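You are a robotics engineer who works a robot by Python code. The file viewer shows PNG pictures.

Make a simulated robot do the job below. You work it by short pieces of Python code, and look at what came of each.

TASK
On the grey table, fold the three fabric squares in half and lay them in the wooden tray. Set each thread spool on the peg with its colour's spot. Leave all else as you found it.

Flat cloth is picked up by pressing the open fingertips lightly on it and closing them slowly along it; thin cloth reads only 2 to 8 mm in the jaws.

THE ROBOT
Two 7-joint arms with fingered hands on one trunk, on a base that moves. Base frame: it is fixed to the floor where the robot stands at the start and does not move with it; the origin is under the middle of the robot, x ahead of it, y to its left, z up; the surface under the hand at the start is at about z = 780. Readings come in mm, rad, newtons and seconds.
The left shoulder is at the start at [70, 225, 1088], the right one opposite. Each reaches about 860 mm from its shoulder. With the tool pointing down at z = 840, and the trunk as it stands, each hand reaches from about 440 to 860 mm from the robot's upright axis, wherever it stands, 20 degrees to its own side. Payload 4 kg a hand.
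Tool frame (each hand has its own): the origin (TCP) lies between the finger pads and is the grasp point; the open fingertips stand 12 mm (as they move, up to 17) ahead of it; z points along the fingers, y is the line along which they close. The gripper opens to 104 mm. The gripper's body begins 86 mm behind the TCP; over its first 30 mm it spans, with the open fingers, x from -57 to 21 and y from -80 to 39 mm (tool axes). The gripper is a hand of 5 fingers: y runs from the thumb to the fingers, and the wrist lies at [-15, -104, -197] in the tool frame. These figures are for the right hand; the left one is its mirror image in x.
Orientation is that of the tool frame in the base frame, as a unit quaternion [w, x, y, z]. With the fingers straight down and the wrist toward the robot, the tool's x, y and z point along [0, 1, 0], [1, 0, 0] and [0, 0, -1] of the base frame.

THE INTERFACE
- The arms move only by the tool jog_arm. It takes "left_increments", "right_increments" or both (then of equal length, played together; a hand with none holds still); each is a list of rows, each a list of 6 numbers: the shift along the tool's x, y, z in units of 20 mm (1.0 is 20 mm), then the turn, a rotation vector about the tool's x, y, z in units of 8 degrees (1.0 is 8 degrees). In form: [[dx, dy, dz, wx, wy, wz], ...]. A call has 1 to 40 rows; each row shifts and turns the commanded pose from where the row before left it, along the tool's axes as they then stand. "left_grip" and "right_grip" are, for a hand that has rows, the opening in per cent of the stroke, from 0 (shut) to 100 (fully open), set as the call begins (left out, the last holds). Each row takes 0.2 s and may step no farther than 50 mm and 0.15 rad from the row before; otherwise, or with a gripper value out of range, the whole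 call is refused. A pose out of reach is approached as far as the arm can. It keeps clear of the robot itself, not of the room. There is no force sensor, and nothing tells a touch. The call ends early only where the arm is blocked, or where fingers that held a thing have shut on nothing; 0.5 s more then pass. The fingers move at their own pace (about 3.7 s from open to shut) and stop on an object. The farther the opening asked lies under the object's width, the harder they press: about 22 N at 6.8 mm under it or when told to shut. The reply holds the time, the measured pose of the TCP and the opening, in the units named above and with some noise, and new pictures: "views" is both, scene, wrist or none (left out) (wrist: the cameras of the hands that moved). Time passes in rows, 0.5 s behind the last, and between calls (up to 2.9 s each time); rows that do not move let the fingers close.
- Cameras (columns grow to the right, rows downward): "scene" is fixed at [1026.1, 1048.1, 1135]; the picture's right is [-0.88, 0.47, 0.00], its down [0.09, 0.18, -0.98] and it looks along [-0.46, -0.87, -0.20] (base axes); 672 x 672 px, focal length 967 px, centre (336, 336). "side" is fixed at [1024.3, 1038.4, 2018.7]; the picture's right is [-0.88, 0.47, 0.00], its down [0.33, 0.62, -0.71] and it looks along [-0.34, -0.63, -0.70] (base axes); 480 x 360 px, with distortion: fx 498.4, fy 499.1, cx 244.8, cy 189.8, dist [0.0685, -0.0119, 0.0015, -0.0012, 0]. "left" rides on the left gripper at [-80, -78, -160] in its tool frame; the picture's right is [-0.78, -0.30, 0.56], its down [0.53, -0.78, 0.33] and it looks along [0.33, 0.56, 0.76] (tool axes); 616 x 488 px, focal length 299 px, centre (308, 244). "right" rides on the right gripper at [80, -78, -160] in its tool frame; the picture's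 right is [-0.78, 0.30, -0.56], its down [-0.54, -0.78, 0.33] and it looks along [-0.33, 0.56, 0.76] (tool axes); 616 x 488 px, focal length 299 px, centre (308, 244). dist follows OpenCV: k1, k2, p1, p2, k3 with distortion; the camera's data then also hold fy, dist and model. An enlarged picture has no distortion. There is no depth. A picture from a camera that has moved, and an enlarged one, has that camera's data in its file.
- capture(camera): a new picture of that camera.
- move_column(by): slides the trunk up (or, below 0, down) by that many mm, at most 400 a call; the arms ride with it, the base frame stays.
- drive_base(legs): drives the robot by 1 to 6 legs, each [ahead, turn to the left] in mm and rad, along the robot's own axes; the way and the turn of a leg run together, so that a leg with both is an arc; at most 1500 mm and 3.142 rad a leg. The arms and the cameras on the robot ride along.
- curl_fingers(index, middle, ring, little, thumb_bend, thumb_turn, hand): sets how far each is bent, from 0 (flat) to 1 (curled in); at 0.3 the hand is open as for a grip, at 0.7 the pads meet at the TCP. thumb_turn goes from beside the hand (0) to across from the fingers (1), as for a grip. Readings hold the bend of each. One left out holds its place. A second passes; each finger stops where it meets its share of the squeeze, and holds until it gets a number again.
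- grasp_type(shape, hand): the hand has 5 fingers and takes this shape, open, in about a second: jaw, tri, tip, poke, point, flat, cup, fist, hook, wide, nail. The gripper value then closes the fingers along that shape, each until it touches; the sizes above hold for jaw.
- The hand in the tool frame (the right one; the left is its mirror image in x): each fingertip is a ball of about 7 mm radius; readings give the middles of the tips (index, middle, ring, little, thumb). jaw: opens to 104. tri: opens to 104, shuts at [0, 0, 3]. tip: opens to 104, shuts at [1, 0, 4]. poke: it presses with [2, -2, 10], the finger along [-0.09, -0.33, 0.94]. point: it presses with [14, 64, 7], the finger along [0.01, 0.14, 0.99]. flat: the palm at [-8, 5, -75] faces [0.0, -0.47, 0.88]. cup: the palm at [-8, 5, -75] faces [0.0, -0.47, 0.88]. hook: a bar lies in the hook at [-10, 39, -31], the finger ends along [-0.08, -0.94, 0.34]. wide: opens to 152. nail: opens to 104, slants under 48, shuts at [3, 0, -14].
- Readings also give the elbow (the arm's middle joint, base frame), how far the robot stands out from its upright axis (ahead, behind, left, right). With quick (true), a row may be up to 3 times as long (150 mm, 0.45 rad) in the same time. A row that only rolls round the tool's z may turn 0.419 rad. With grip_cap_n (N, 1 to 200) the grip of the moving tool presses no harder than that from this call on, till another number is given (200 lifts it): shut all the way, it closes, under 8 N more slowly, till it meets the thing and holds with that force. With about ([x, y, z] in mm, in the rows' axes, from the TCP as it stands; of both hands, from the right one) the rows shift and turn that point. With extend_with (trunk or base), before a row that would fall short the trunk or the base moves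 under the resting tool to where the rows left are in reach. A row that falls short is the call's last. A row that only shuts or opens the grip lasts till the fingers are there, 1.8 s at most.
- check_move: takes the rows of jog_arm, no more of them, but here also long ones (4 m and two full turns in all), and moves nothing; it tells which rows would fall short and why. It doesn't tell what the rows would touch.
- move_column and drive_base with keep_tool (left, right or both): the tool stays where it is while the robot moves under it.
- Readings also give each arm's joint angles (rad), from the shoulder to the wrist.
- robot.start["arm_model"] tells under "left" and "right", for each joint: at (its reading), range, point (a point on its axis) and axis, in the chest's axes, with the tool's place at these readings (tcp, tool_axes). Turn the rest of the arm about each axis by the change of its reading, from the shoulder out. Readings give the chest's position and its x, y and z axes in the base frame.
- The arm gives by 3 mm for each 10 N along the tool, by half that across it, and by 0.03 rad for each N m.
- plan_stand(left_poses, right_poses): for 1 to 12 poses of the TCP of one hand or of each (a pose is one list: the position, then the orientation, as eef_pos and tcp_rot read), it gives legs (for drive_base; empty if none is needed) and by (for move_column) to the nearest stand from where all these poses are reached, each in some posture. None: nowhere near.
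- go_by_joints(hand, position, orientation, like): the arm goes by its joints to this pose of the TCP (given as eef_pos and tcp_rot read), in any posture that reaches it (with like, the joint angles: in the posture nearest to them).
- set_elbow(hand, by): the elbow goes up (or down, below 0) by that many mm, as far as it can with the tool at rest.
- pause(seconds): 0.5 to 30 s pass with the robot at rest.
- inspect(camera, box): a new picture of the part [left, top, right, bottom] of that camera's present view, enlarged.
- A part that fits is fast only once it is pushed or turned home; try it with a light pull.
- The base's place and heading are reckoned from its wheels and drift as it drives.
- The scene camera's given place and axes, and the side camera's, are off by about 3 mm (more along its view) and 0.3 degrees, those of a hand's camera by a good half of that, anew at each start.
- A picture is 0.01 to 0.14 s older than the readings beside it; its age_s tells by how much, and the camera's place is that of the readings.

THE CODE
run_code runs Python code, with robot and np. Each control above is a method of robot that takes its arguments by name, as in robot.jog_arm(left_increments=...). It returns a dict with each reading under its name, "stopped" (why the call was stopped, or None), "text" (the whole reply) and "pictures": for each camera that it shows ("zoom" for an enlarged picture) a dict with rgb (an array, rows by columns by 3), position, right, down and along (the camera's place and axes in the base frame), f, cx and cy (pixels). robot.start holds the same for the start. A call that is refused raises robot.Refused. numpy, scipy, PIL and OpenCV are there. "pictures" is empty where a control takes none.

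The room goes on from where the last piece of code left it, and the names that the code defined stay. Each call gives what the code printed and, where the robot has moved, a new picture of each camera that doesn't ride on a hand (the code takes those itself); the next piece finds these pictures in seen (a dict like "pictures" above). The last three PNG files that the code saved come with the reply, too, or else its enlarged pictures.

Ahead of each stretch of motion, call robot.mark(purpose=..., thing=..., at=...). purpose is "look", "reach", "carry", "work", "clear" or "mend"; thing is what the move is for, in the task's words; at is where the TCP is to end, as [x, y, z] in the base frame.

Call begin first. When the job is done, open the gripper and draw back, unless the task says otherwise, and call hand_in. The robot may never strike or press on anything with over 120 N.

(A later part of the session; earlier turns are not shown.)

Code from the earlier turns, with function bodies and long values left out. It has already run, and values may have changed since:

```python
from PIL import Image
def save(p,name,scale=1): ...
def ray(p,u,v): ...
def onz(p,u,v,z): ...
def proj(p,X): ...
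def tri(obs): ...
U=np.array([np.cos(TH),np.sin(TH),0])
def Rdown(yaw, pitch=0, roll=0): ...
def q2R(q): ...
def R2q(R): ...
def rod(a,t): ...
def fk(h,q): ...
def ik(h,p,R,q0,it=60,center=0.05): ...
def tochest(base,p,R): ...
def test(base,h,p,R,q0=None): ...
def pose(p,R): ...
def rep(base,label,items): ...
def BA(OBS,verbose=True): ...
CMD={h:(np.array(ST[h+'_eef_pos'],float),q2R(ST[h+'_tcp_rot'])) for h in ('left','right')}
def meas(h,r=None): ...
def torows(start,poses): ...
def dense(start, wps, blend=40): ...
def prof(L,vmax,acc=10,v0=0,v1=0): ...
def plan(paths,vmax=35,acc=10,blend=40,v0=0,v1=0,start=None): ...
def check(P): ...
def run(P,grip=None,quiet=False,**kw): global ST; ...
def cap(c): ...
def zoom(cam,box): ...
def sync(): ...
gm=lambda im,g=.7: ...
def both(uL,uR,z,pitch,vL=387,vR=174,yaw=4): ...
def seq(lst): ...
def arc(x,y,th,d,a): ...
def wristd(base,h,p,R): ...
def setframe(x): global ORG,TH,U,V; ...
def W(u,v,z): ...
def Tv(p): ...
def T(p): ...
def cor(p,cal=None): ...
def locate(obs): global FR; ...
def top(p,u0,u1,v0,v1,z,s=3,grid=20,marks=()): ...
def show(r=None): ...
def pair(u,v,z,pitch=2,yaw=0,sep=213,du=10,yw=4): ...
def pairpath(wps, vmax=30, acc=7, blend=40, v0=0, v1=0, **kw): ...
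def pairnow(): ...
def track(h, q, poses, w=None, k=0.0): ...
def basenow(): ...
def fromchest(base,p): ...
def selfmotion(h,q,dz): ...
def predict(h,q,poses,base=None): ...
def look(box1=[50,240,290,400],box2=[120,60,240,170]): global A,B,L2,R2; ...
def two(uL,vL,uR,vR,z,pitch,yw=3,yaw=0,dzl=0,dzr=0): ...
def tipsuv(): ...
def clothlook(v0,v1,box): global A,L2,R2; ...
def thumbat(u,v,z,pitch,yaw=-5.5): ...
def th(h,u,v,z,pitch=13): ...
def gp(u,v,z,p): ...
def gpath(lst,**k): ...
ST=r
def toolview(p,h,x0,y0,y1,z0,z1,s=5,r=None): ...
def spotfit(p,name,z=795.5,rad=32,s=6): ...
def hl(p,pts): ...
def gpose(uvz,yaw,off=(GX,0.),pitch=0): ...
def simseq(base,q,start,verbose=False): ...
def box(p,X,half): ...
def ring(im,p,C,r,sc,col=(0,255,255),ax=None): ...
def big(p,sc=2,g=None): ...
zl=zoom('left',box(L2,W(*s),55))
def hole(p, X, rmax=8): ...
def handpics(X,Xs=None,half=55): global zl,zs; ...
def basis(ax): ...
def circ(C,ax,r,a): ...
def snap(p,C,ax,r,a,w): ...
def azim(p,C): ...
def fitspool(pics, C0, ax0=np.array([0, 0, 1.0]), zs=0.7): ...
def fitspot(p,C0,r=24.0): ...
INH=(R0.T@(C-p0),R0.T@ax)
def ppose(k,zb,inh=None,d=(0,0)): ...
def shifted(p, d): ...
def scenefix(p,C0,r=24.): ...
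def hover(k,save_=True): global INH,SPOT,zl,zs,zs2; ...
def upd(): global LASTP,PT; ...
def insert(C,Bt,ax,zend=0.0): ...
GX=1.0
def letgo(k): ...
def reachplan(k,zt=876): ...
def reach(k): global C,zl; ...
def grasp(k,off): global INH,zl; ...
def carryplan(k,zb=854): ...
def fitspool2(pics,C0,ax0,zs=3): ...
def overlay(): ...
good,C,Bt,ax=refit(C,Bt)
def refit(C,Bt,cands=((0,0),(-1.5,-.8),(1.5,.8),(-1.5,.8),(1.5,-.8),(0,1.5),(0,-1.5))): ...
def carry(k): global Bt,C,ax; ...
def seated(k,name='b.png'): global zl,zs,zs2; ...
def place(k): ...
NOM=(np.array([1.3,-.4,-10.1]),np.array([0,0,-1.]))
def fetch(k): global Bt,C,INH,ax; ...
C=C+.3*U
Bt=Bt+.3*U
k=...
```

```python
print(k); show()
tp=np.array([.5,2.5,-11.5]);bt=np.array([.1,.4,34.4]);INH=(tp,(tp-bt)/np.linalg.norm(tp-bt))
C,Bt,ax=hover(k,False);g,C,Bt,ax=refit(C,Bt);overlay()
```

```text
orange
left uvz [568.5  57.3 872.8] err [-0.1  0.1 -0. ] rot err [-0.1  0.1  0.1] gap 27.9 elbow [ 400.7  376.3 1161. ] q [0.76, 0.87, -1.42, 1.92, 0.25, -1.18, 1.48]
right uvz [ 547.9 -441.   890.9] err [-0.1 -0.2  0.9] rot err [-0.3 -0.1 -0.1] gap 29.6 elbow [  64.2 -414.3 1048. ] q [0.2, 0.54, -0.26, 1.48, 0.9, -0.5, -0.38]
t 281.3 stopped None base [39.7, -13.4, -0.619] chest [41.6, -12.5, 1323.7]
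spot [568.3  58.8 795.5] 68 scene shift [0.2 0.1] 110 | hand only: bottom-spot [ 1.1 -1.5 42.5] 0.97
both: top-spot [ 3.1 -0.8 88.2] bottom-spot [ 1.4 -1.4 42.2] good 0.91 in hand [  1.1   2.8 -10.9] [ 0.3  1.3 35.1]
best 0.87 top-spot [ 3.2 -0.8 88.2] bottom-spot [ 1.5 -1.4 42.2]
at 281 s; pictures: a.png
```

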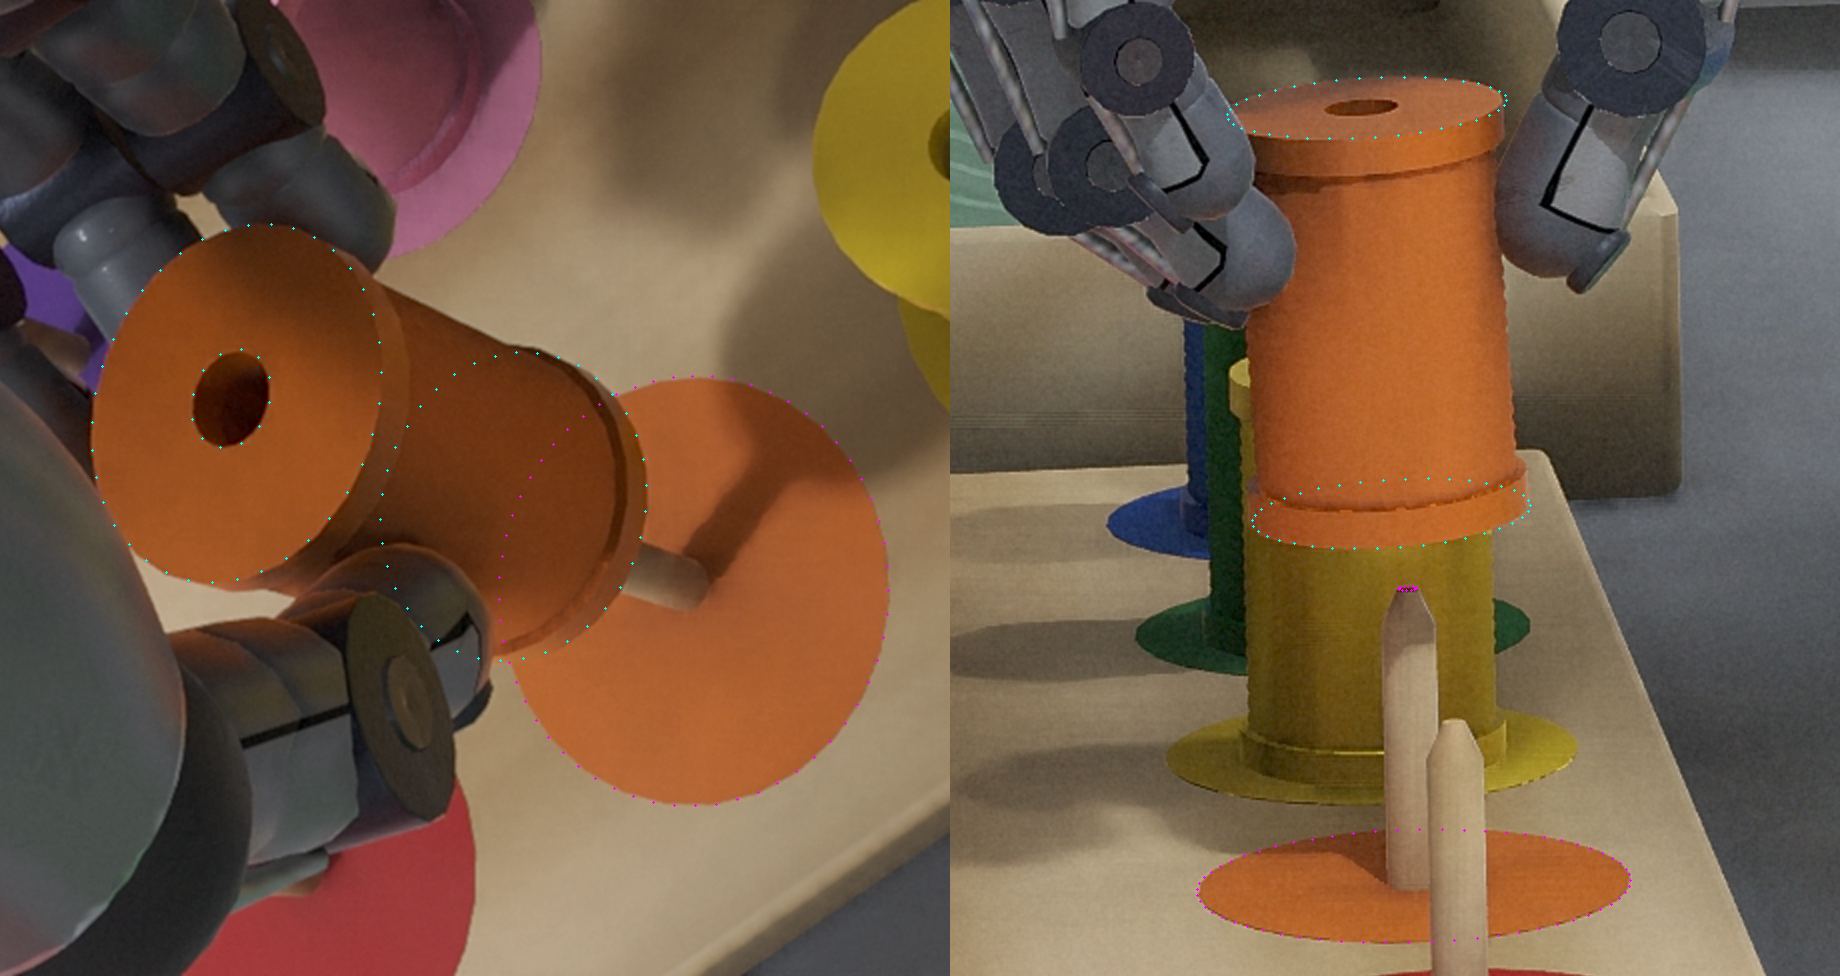

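```python
def fetch(k):
    global C,Bt,ax,INH
    off,good=reach(k)
    if not(abs(off[0]-GX)<4 and abs(off[1])<4 and good>.6): Image.fromarray(big(zl)).save('c.png');print('CHECK');return
    if np.hypot(off[0]-GX,off[1]+.3)<2.2: off=np.array([GX,-.3])
    good,tilt=grasp(k,off)
    if not(good>.6 and tilt<5 and 18<ST['left_finger_gap']<31): print('CHECK',tilt);return
    a=.6*INH[1]+.4*NOM[1];INH=(.6*INH[0]+.4*NOM[0],a/np.linalg.norm(a))
    C,Bt,ax=carry(k)
robot.mark(purpose='carry',thing='orange thread spool',at=ppose('orange',795.5)[0].round().tolist())
if place('orange'):
    letgo('orange');k='purple';fetch(k)
```

```text
insert None [0.2 0.4 0.2] 25.5
seat: top-spot [-0.5  0.6 45.8] bottom-spot [-0.1  0.8 -0.2] 0.92
12 el v min 274 z min 1142 (over table 1142) margin 0.59 j4 err 0 end [ 449.  274. 1151.]
TCP [755.2  52.6 817.4] err [ 0.4 -0.2  0.4] spool-LM [-0.5 -0.6  0.4] in tool [  0.4  -1.  -10.2] [ 0.9 -0.8 35.8] 0.91 gap 43.9
gap 24.1 [[-6.3, 19.6, 4.8], [10.4, 20.3, 3.7], [27.8, 14.8, 0.3], [42.6, 17.1, -12.0], [0.3, -19.6, 3.1]] in hand [ 0.6  0.4 -9.9] [ 1.5  0.1 36.1] 0.89
10 el v min 276 z min 1152 (over table 1152) margin 0.77 j4 err 0 end [ 402.  393. 1185.]
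err [-0.1  0.4 -0.7] gap 23.5 [[-6.3, 19.6, 4.8], [10.4, 20.3, 3.7], [27.8, 13.1, 0.4], [42.6, 17.1, -12.0], [0.3, -19.6, 3.1]]
spot [648.1 119.  795.5] 67 scene shift [0. 0.] 118 | hand only: bottom-spot [-0.1 -0.3 40.4] 0.94
both: top-spot [ 0.5 -0.5 85.8] bottom-spot [ 0.3 -0.2 39.8] good 0.98 in hand [ 1.1  0.5 -9. ] [ 1.3  0.5 37. ]
best 0.96 top-spot [ 0.5 -0.5 85.8] bottom-spot [ 0.2 -0.2 39.8]
at 291 s; pictures: scene, side, b.png, c.png, a.png
```

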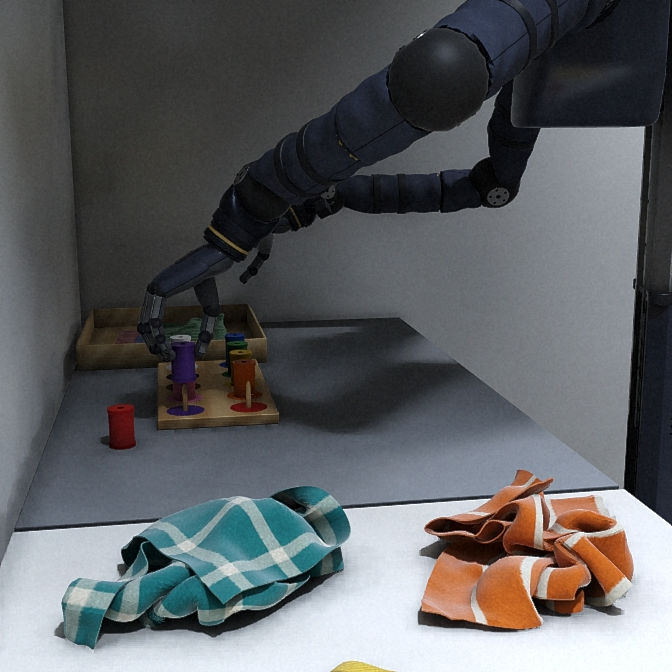

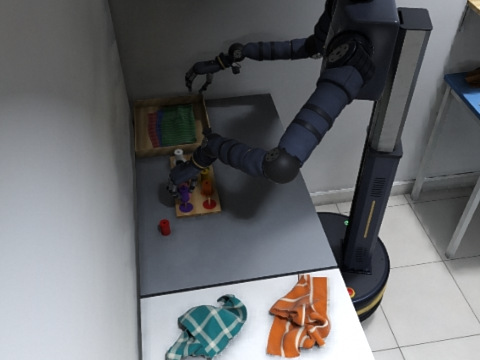

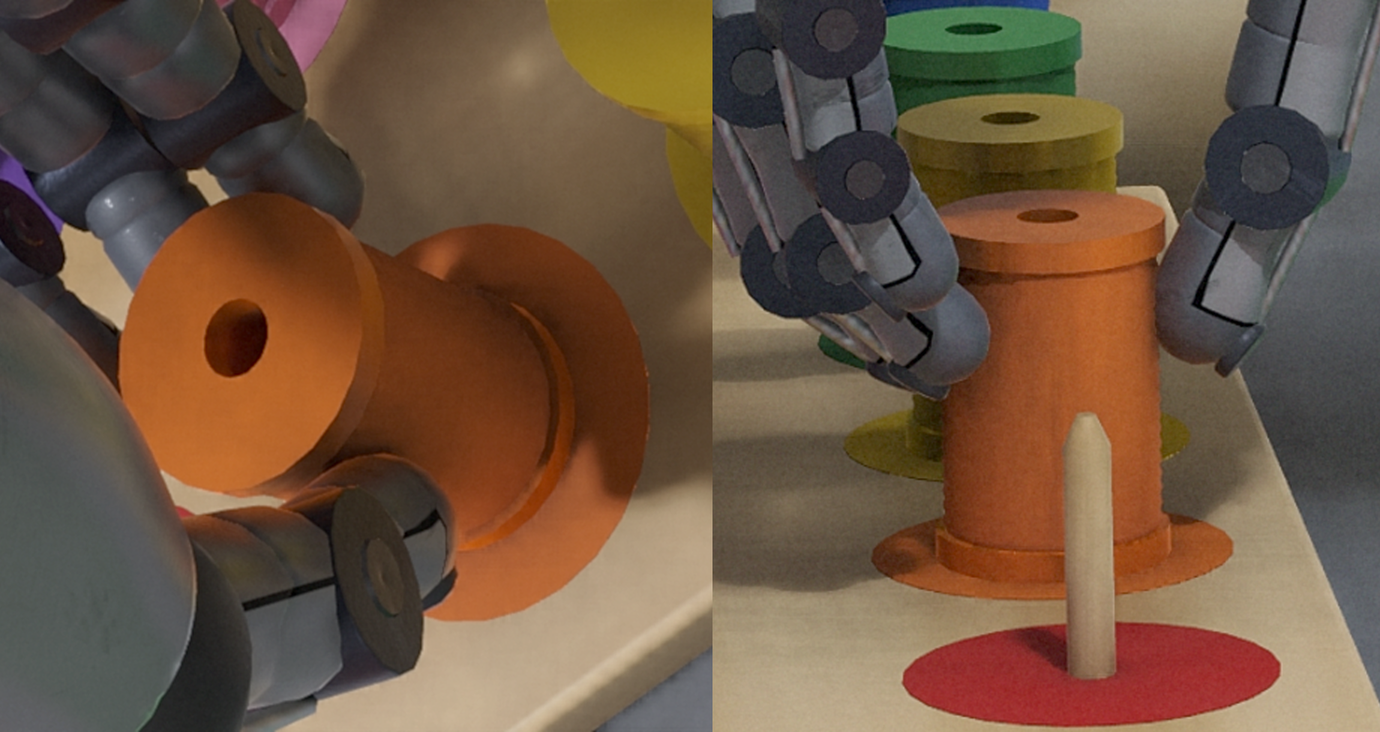

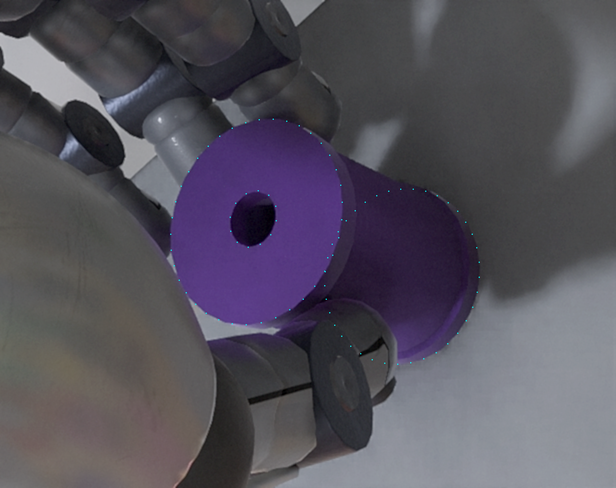

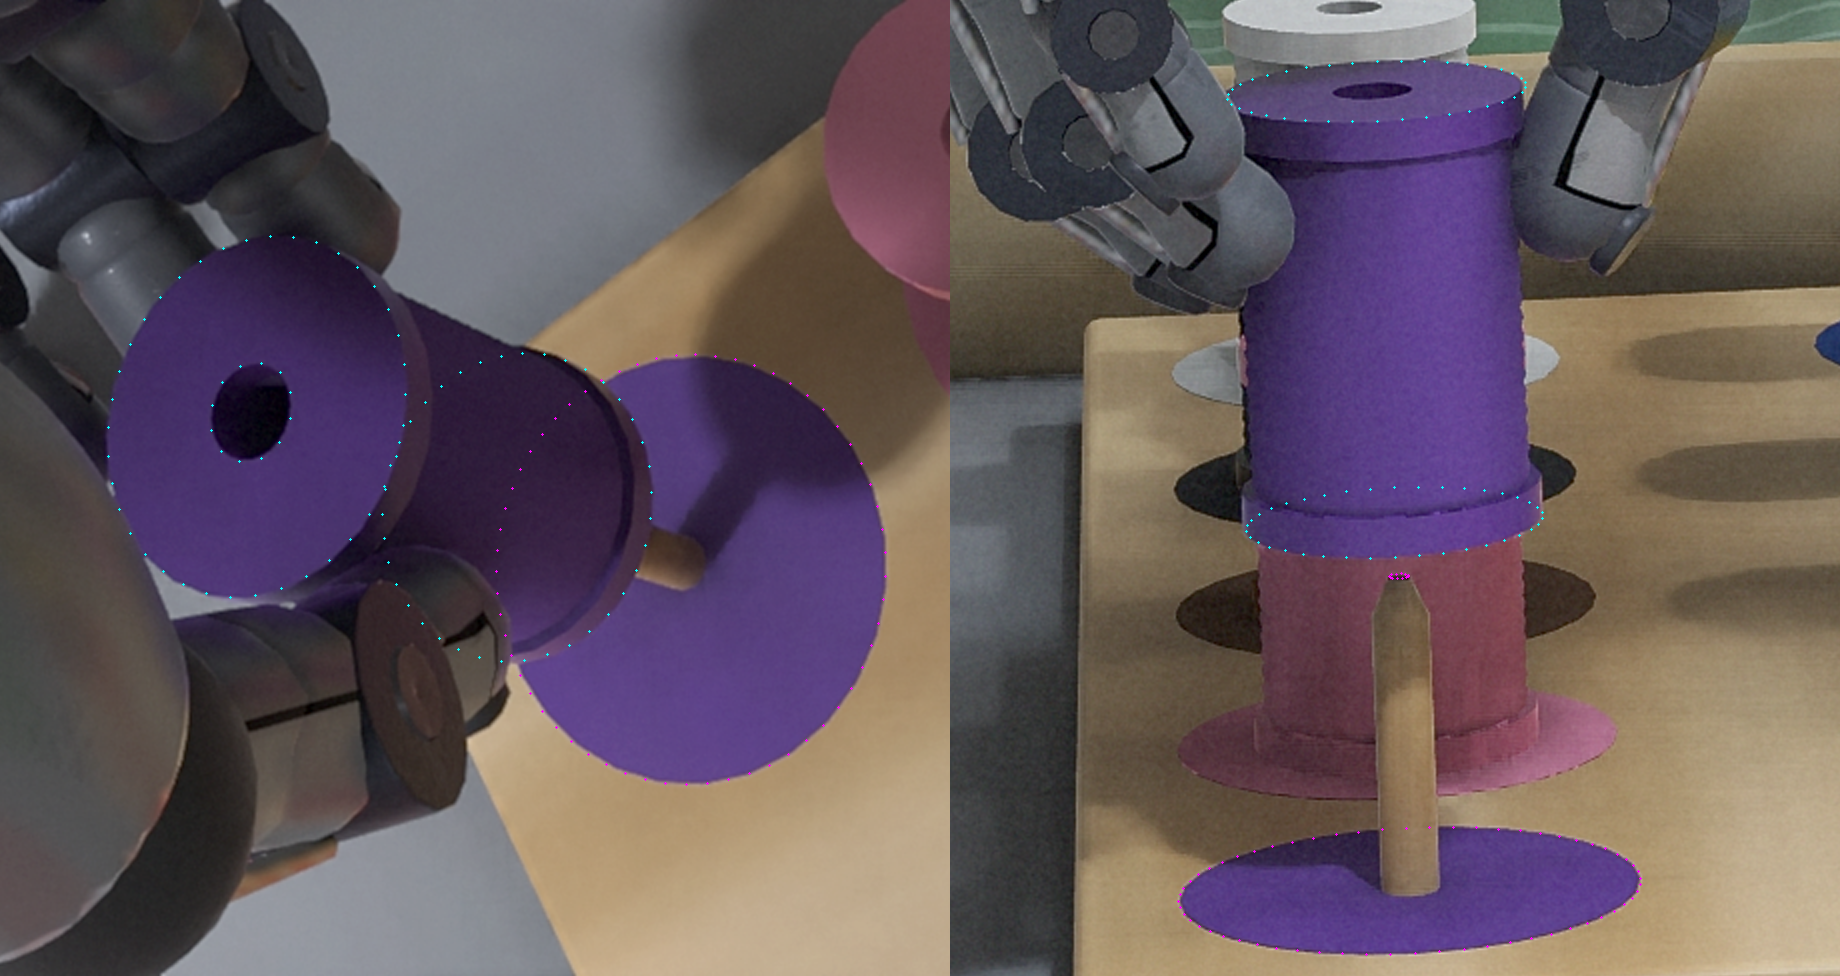

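```python
if place('purple'):
    letgo('purple');k='red';fetch(k)
```

```text
insert None [ 0.3 -0.3  0.1] 23.6
seat: top-spot [ 0.3 -0.5 46.4] bottom-spot [0.4 0.6 0.4] 0.88
10 el v min 380 z min 1169 (over table 1169) margin 0.81 j4 err 0 end [ 407.  380. 1174.]
TCP [723.2 204.1 816.5] err [-0.2  0.3 -0.5] spool-LM [-0.1 -0.   0.1] in tool [  0.7  -0.3 -10.8] [ 1.   0.  35.2] 0.92 gap 42.8
gap 25.2 [[-6.3, 19.3, 3.8], [11.3, 19.2, 2.5], [28.0, 14.9, -0.4], [41.6, 17.1, -11.9], [0.4, -19.0, 1.9]] in hand [  1.5   0.5 -11. ] [ 1.5 -0.6 35. ] 0.85
11 el v min 382 z min 1177 (over table 1177) margin 0.51 j4 err 0 end [ 381.  415. 1184.]
err [-0.4  0.2 -0.3] gap 24.3 [[-6.3, 19.3, 3.8], [11.3, 19.2, 2.5], [28.0, 14.9, -0.4], [41.6, 17.1, -11.9], [-0.4, -20.5, 3.2]]
spot [568.  118.9 795.5] 63 scene shift [0.5 0.1] 116 | hand only: bottom-spot [-0.1  0.4 41.3] 0.94
both: top-spot [ 0.3 -0.1 87.1] bottom-spot [ 0.1  0.4 41.1] good 0.98 in hand [  1.6  -0.4 -10.5] [ 2.1 -0.6 35.5]
best 0.93 top-spot [ 0.3 -0.  87. ] bottom-spot [ 0.1  0.4 41.1]
at 301 s; pictures: scene, side, b.png, c.png, a.png
```

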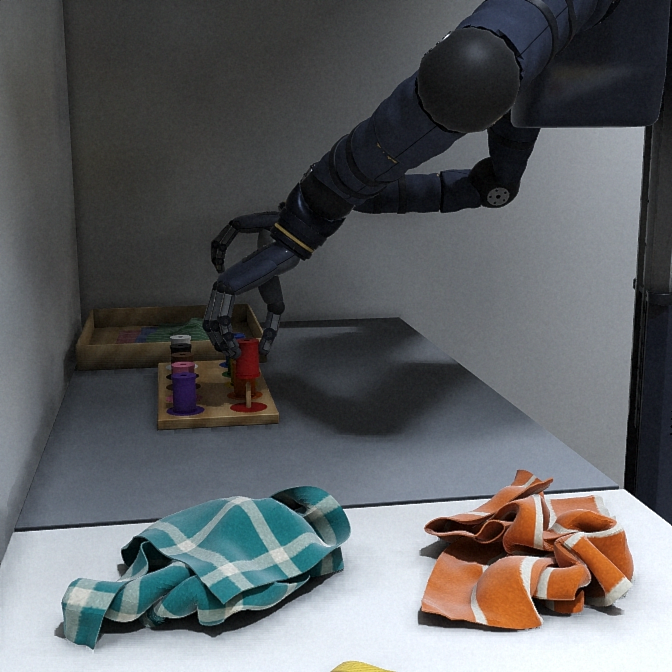

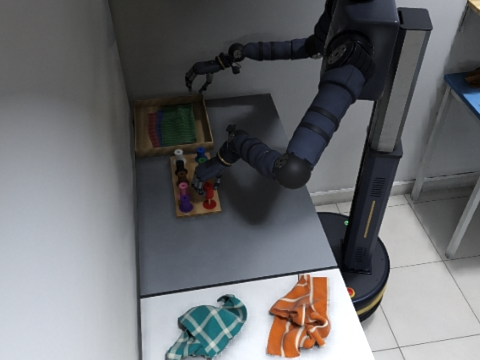

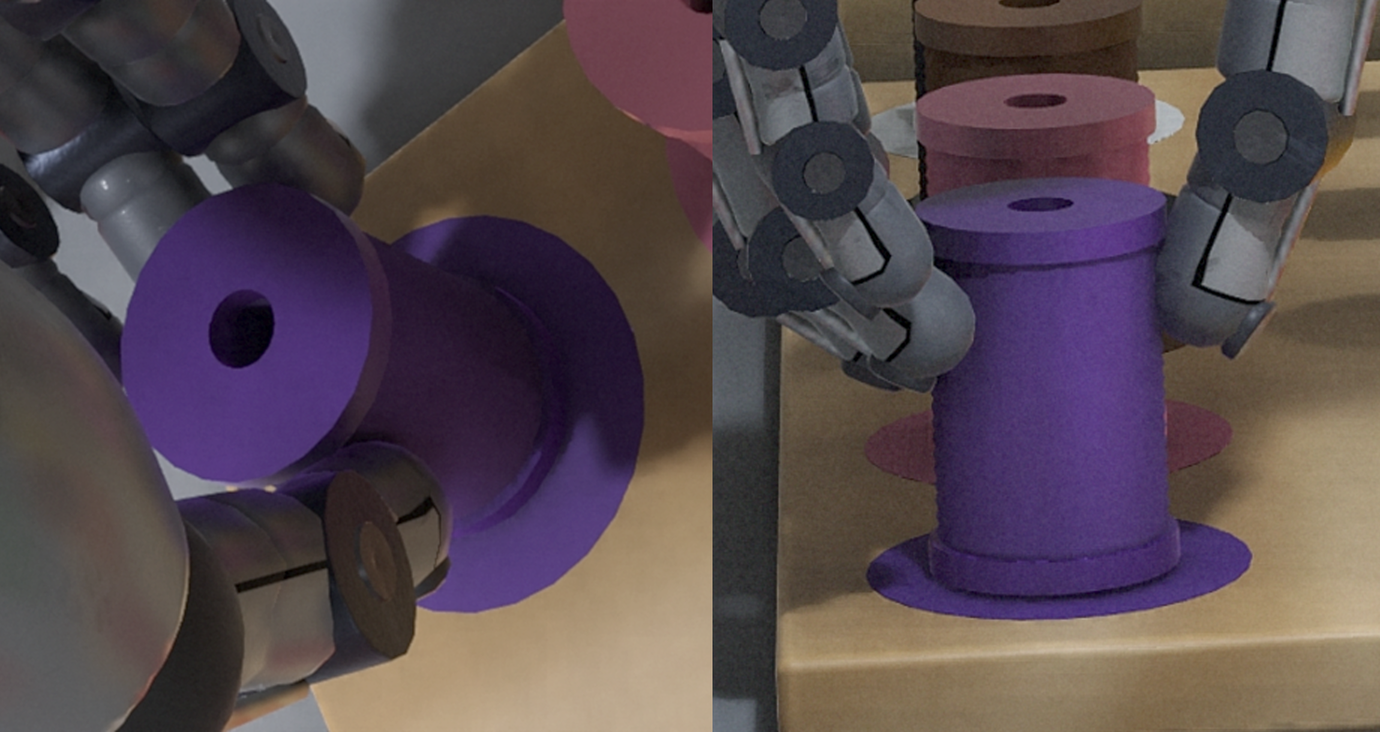

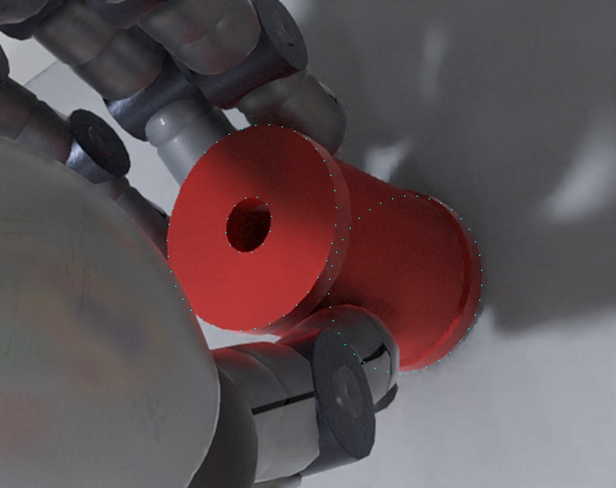

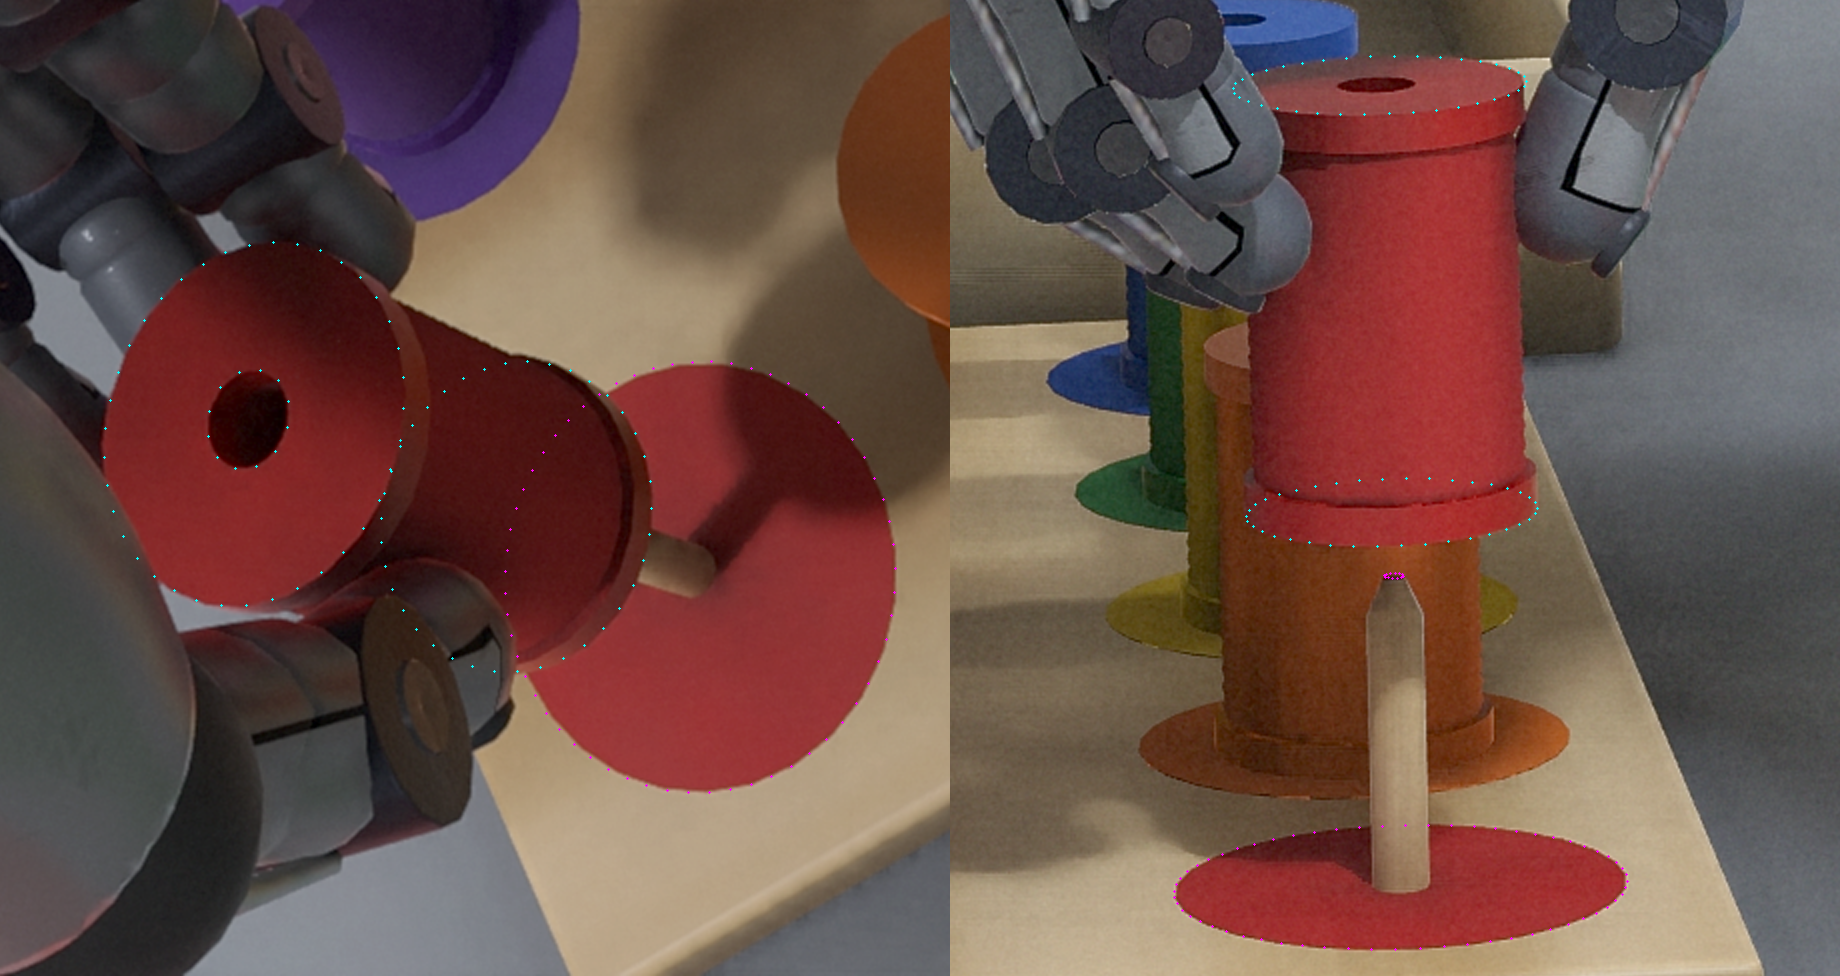

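```python
if place('red'): letgo('red')
CMD['right']=meas('right')
p0,R0=CMD['left']
for rt in [(520,-370,950,25,-2),(510,-340,950,30,0),(500,-320,945,35,5),(520,-350,960,35,0)]:
    P=plan({'left':[(p0+[0,0,60],R0),(W(535,130,950),Rdown(-4,18))],'right':[(W(*rt[:3]),Rdown(rt[4],rt[3]))]},vmax=25,acc=7,blend=25)
    print(rt,len(P['left']))
    for h in P:
        qs,t=predict(h,np.array(ST[h+'_joint angles']),P[h]);print('  ',h,t,'j6',qs[:,5].min().round(2),qs[:,5].max().round(2))
```

```text
insert None [ 0.4 -0.4  0.1] 24.3
seat: top-spot [ 0.8 -1.1 46.1] bottom-spot [ 0.4 -0.6  0.1] 0.86
(520, -370, 950, 25, -2) 10
   left el v min 405 z min 1166 (over table 1166) margin 0.21 j4 err 0 end [ 350.  449. 1204.] j6 -1.32 -1.05
   right el v min -414 z min 1013 (over table 0) margin 0.63 j4 err 0 end [  41. -348. 1013.] j6 -0.78 -0.51
(510, -340, 950, 30, 0) 10
   left el v min 405 z min 1166 (over table 1166) margin 0.21 j4 err 0 end [ 350.  449. 1204.] j6 -1.32 -1.05
   right el v min -413 z min 1006 (over table 0) margin 0.58 j4 err 0 end [  18. -325. 1006.] j6 -0.67 -0.5
(500, -320, 945, 35, 5) 10
   left el v min 405 z min 1166 (over table 1166) margin 0.21 j4 err 0 end [ 350.  449. 1204.] j6 -1.32 -1.05
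   right el v min -414 z min 1013 (over table 0) margin 0.58 j4 err 0 end [  -5. -336. 1013.] j6 -0.51 -0.5
(520, -350, 960, 35, 0) 10
   left el v min 405 z min 1166 (over table 1166) margin 0.21 j4 err 0 end [ 350.  449. 1204.] j6 -1.32 -1.05
   right el v min -414 z min 1008 (over table 0) margin 0.61 j4 err 0 end [  18. -329. 1008.] j6 -0.56 -0.5
at 304 s; pictures: scene, side, b.png
```

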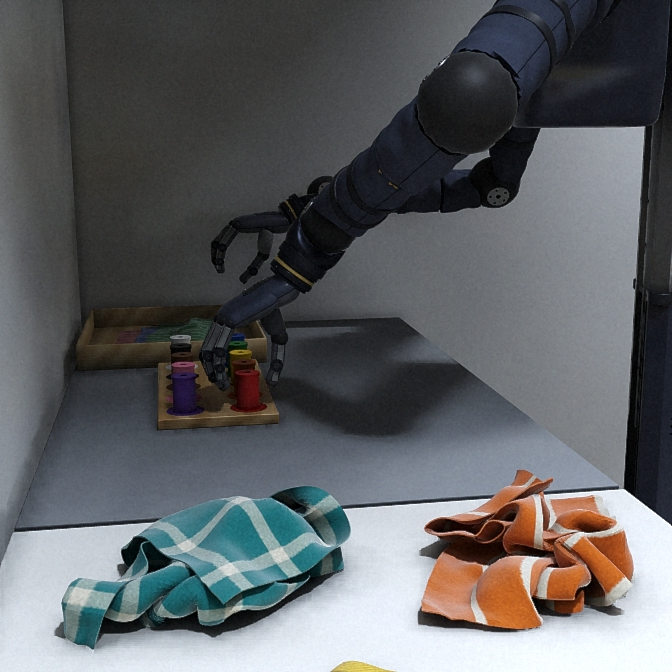

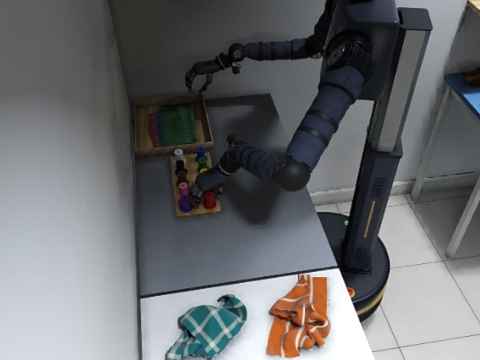

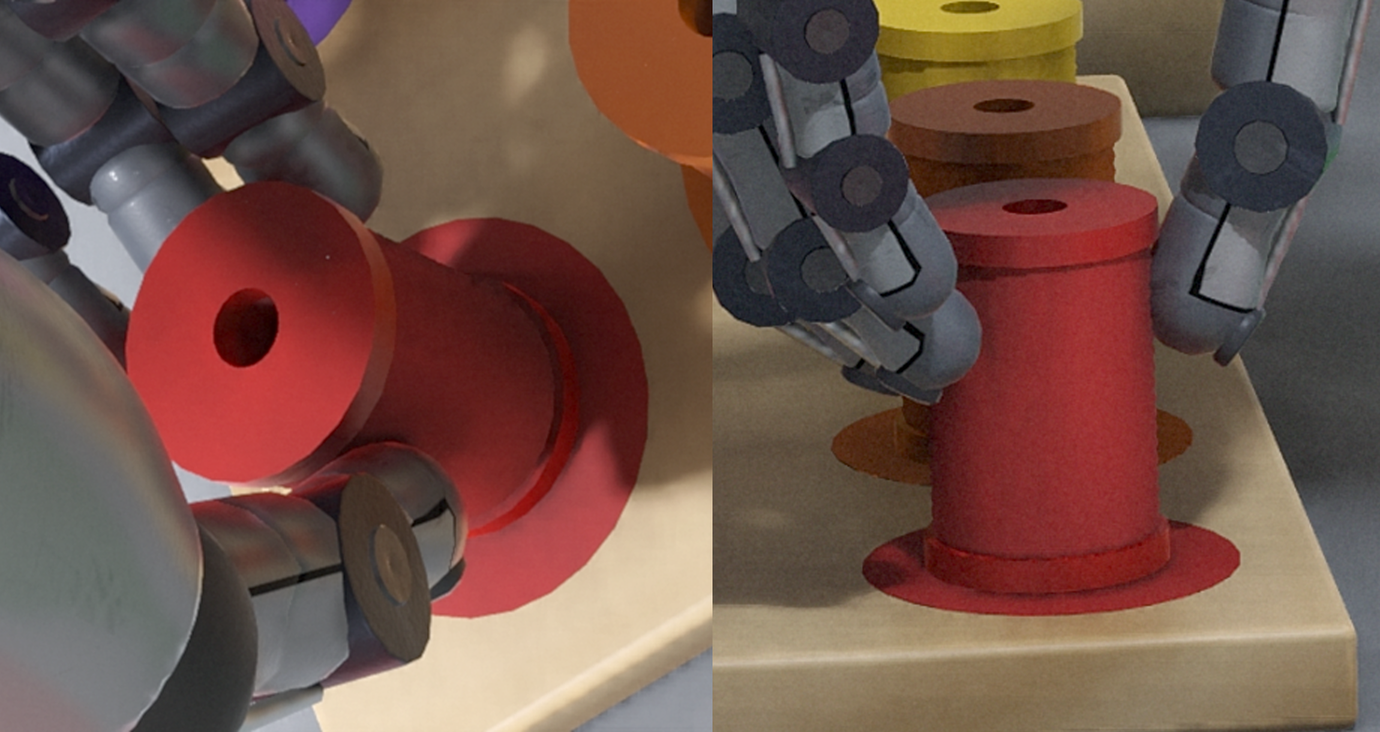

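```python
P=plan({'left':[(p0+[0,0,60],R0),(W(548,135,955),Rdown(-4,16))],'right':[(W(520,-370,955),Rdown(-2,25))]},vmax=22,acc=7,blend=25)
for h in P: print(h,predict(h,np.array(ST[h+'_joint angles']),P[h])[1])
t=check(P);print(t.split('\n')[0]);assert t.startswith('every row')
robot.mark(purpose='clear',thing='red thread spool',at=W(548,135,955).round().tolist())
r=run(P,grip={'left':100,'right':100})
A=zoom('scene',[65,270,305,450]);Image.fromarray(gm(A['rgb'])).resize((1344,1344),Image.LANCZOS).crop((0,150,1344,1200)).save('a.png')
L2=cap('left');R2=cap('right');Image.fromarray(np.hstack([gm(L2['rgb']),gm(R2['rgb'])])).resize((1848,732),Image.LANCZOS).save('b.png')
B=zoom('side',[120,90,250,225]);Image.fromarray(gm(B['rgb'])).resize((1440,1080),Image.LANCZOS).save('c.png')
```

```text
left el v min 405 z min 1166 (over table 1166) margin 0.22 j4 err 0 end [ 352.  452. 1214.]
right el v min -414 z min 1013 (over table 0) margin 0.61 j4 err 0 end [  42. -349. 1013.]
every row is in reach
left uvz [547.5 135.5 954.8] err [-0.5  0.5 -0.2] rot err [-0.   0.1  0.1] gap 97.4 elbow [ 350.5  453.6 1212. ] q [0.64, 1.18, -1.38, 2.28, -0.11, -1.28, 1.7]
right uvz [ 520.1 -370.1  955.1] err [ 0.1 -0.1  0.1] rot err [-0.2  0.2 -0.2] gap 98.9 elbow [  42.1 -348.9 1014. ] q [0.05, 0.35, -0.13, 1.89, 0.41, -0.8, -0.05]
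t 306.3 stopped None base [39.7, -13.4, -0.619] chest [41.4, -12.4, 1323.8]
at 310 s; pictures: scene, side, a.png, b.png, c.png
```

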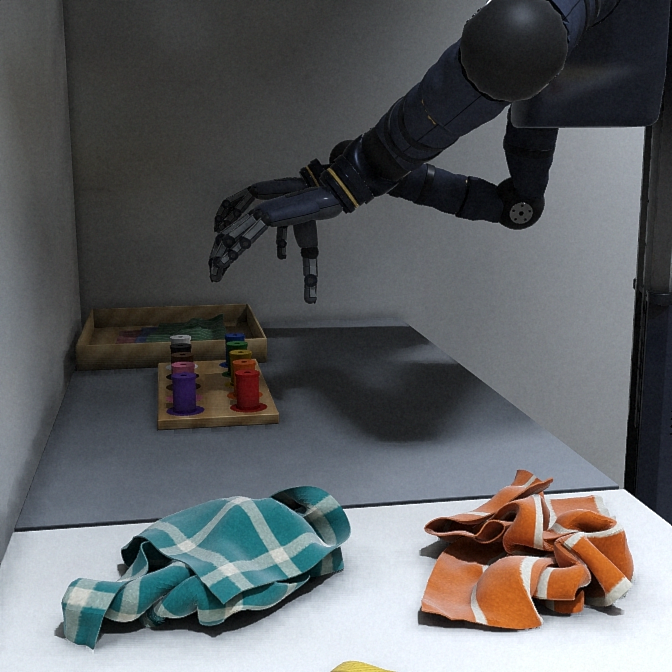

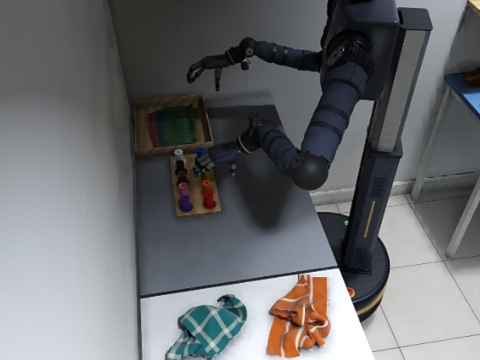

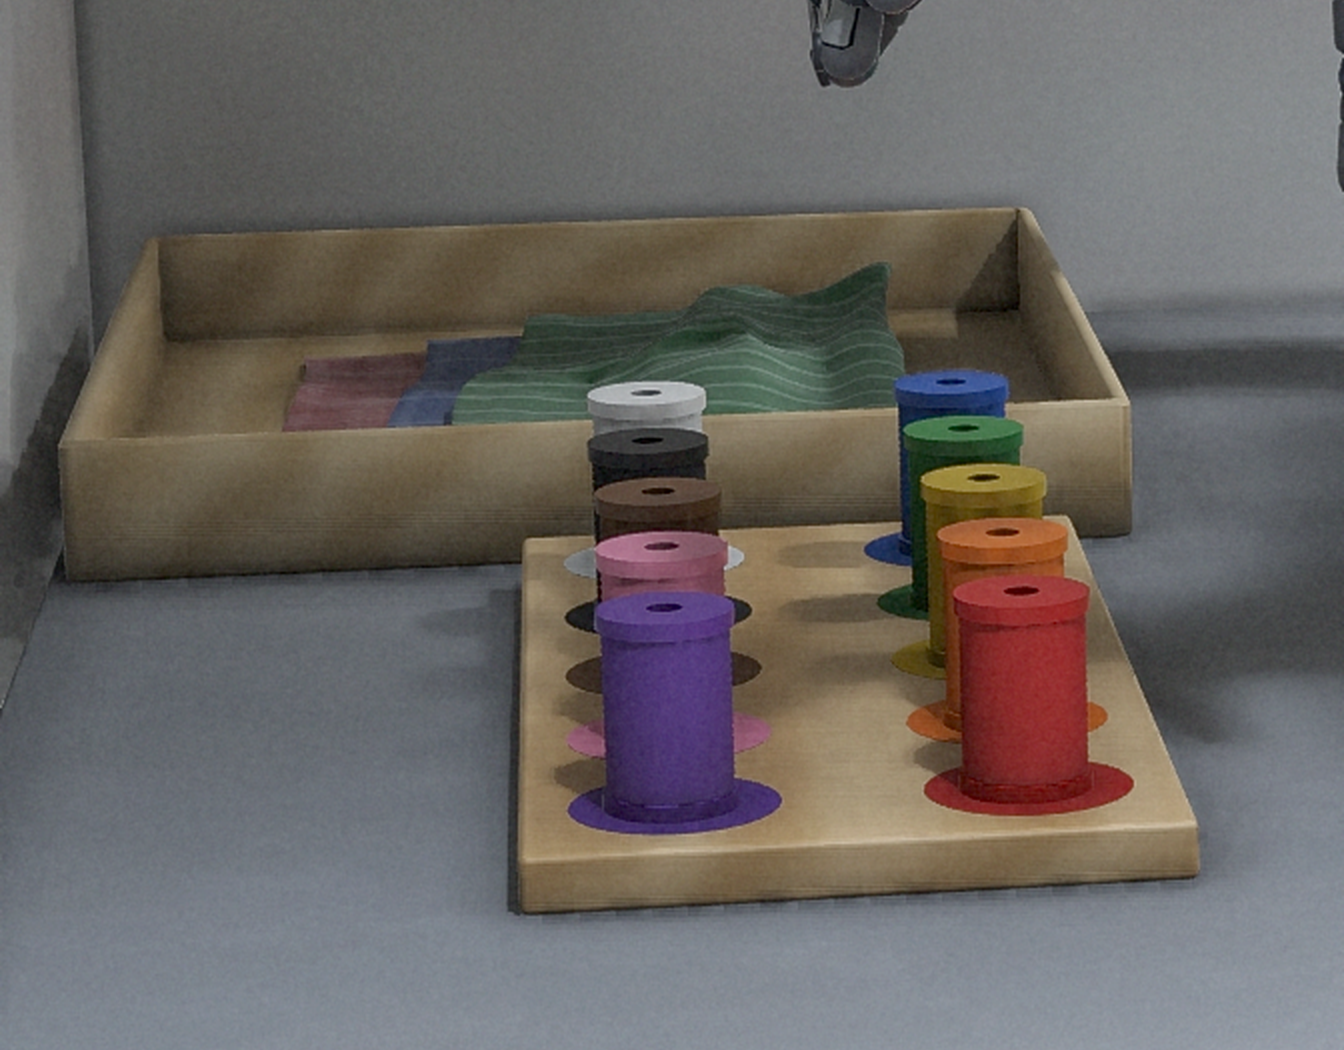

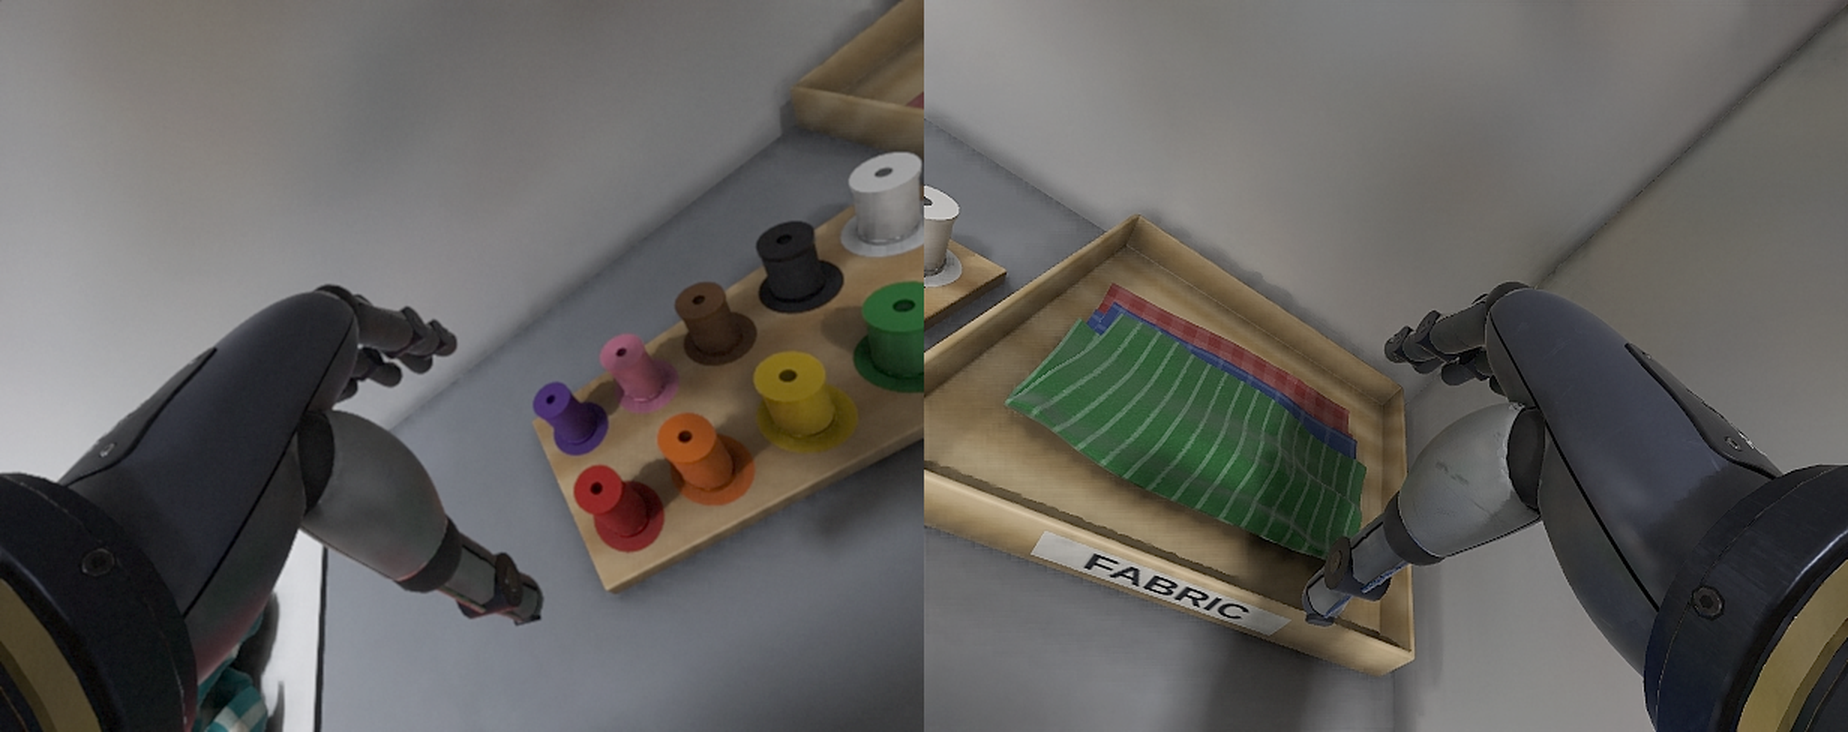

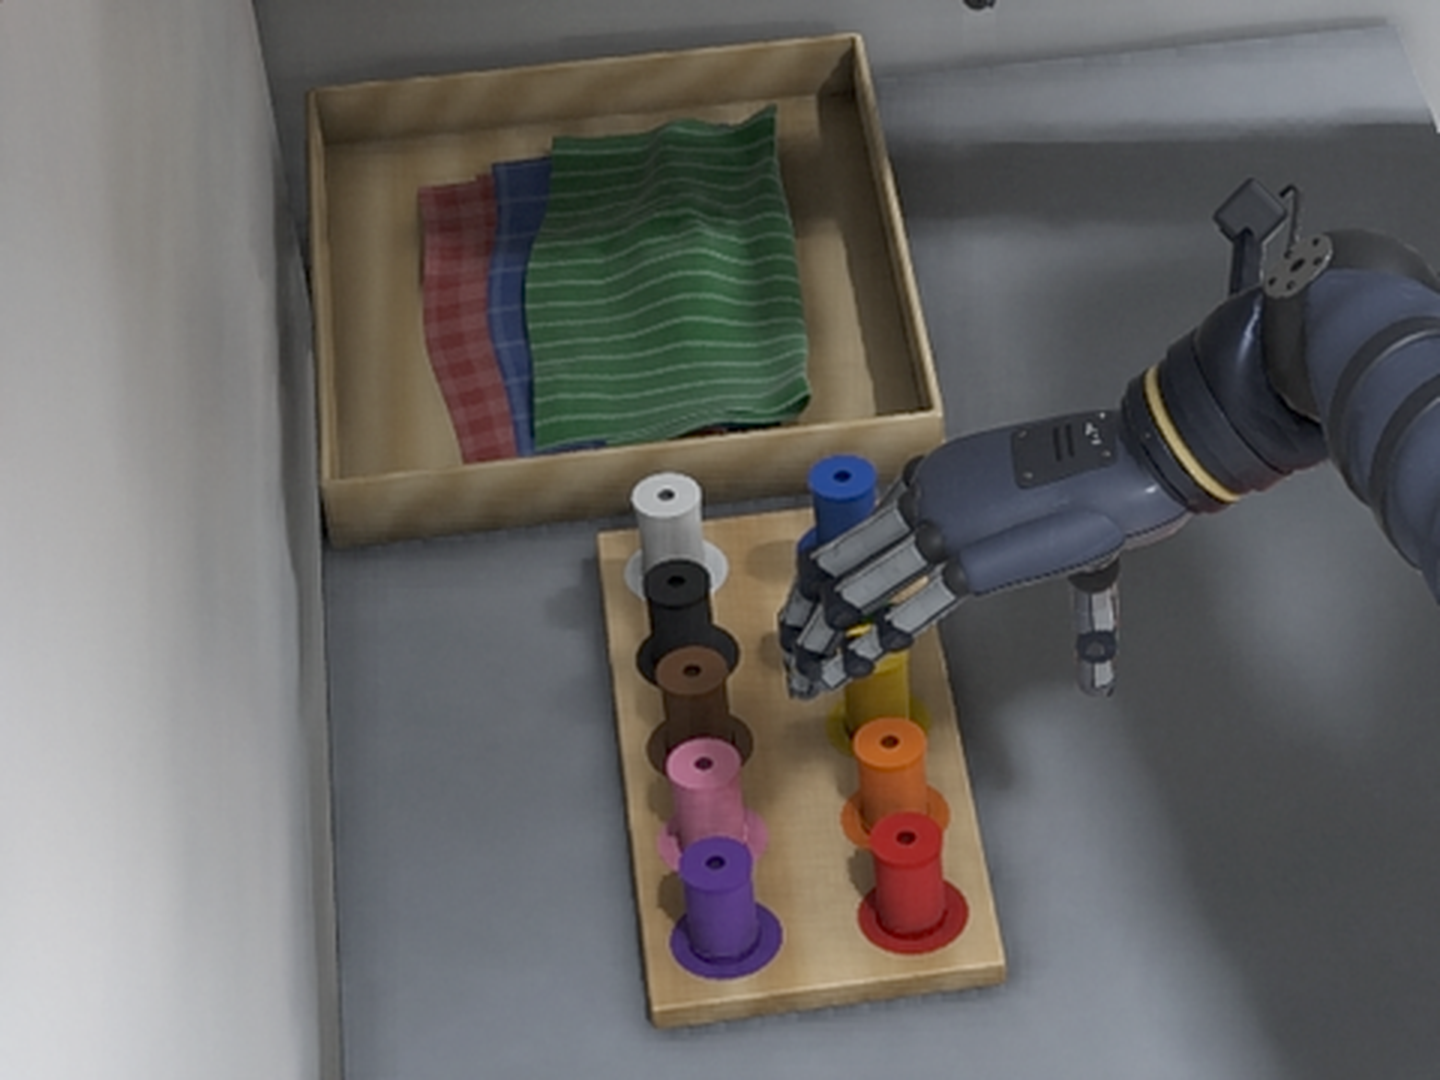

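Request:
hand_in()

```text
Handed in.
```

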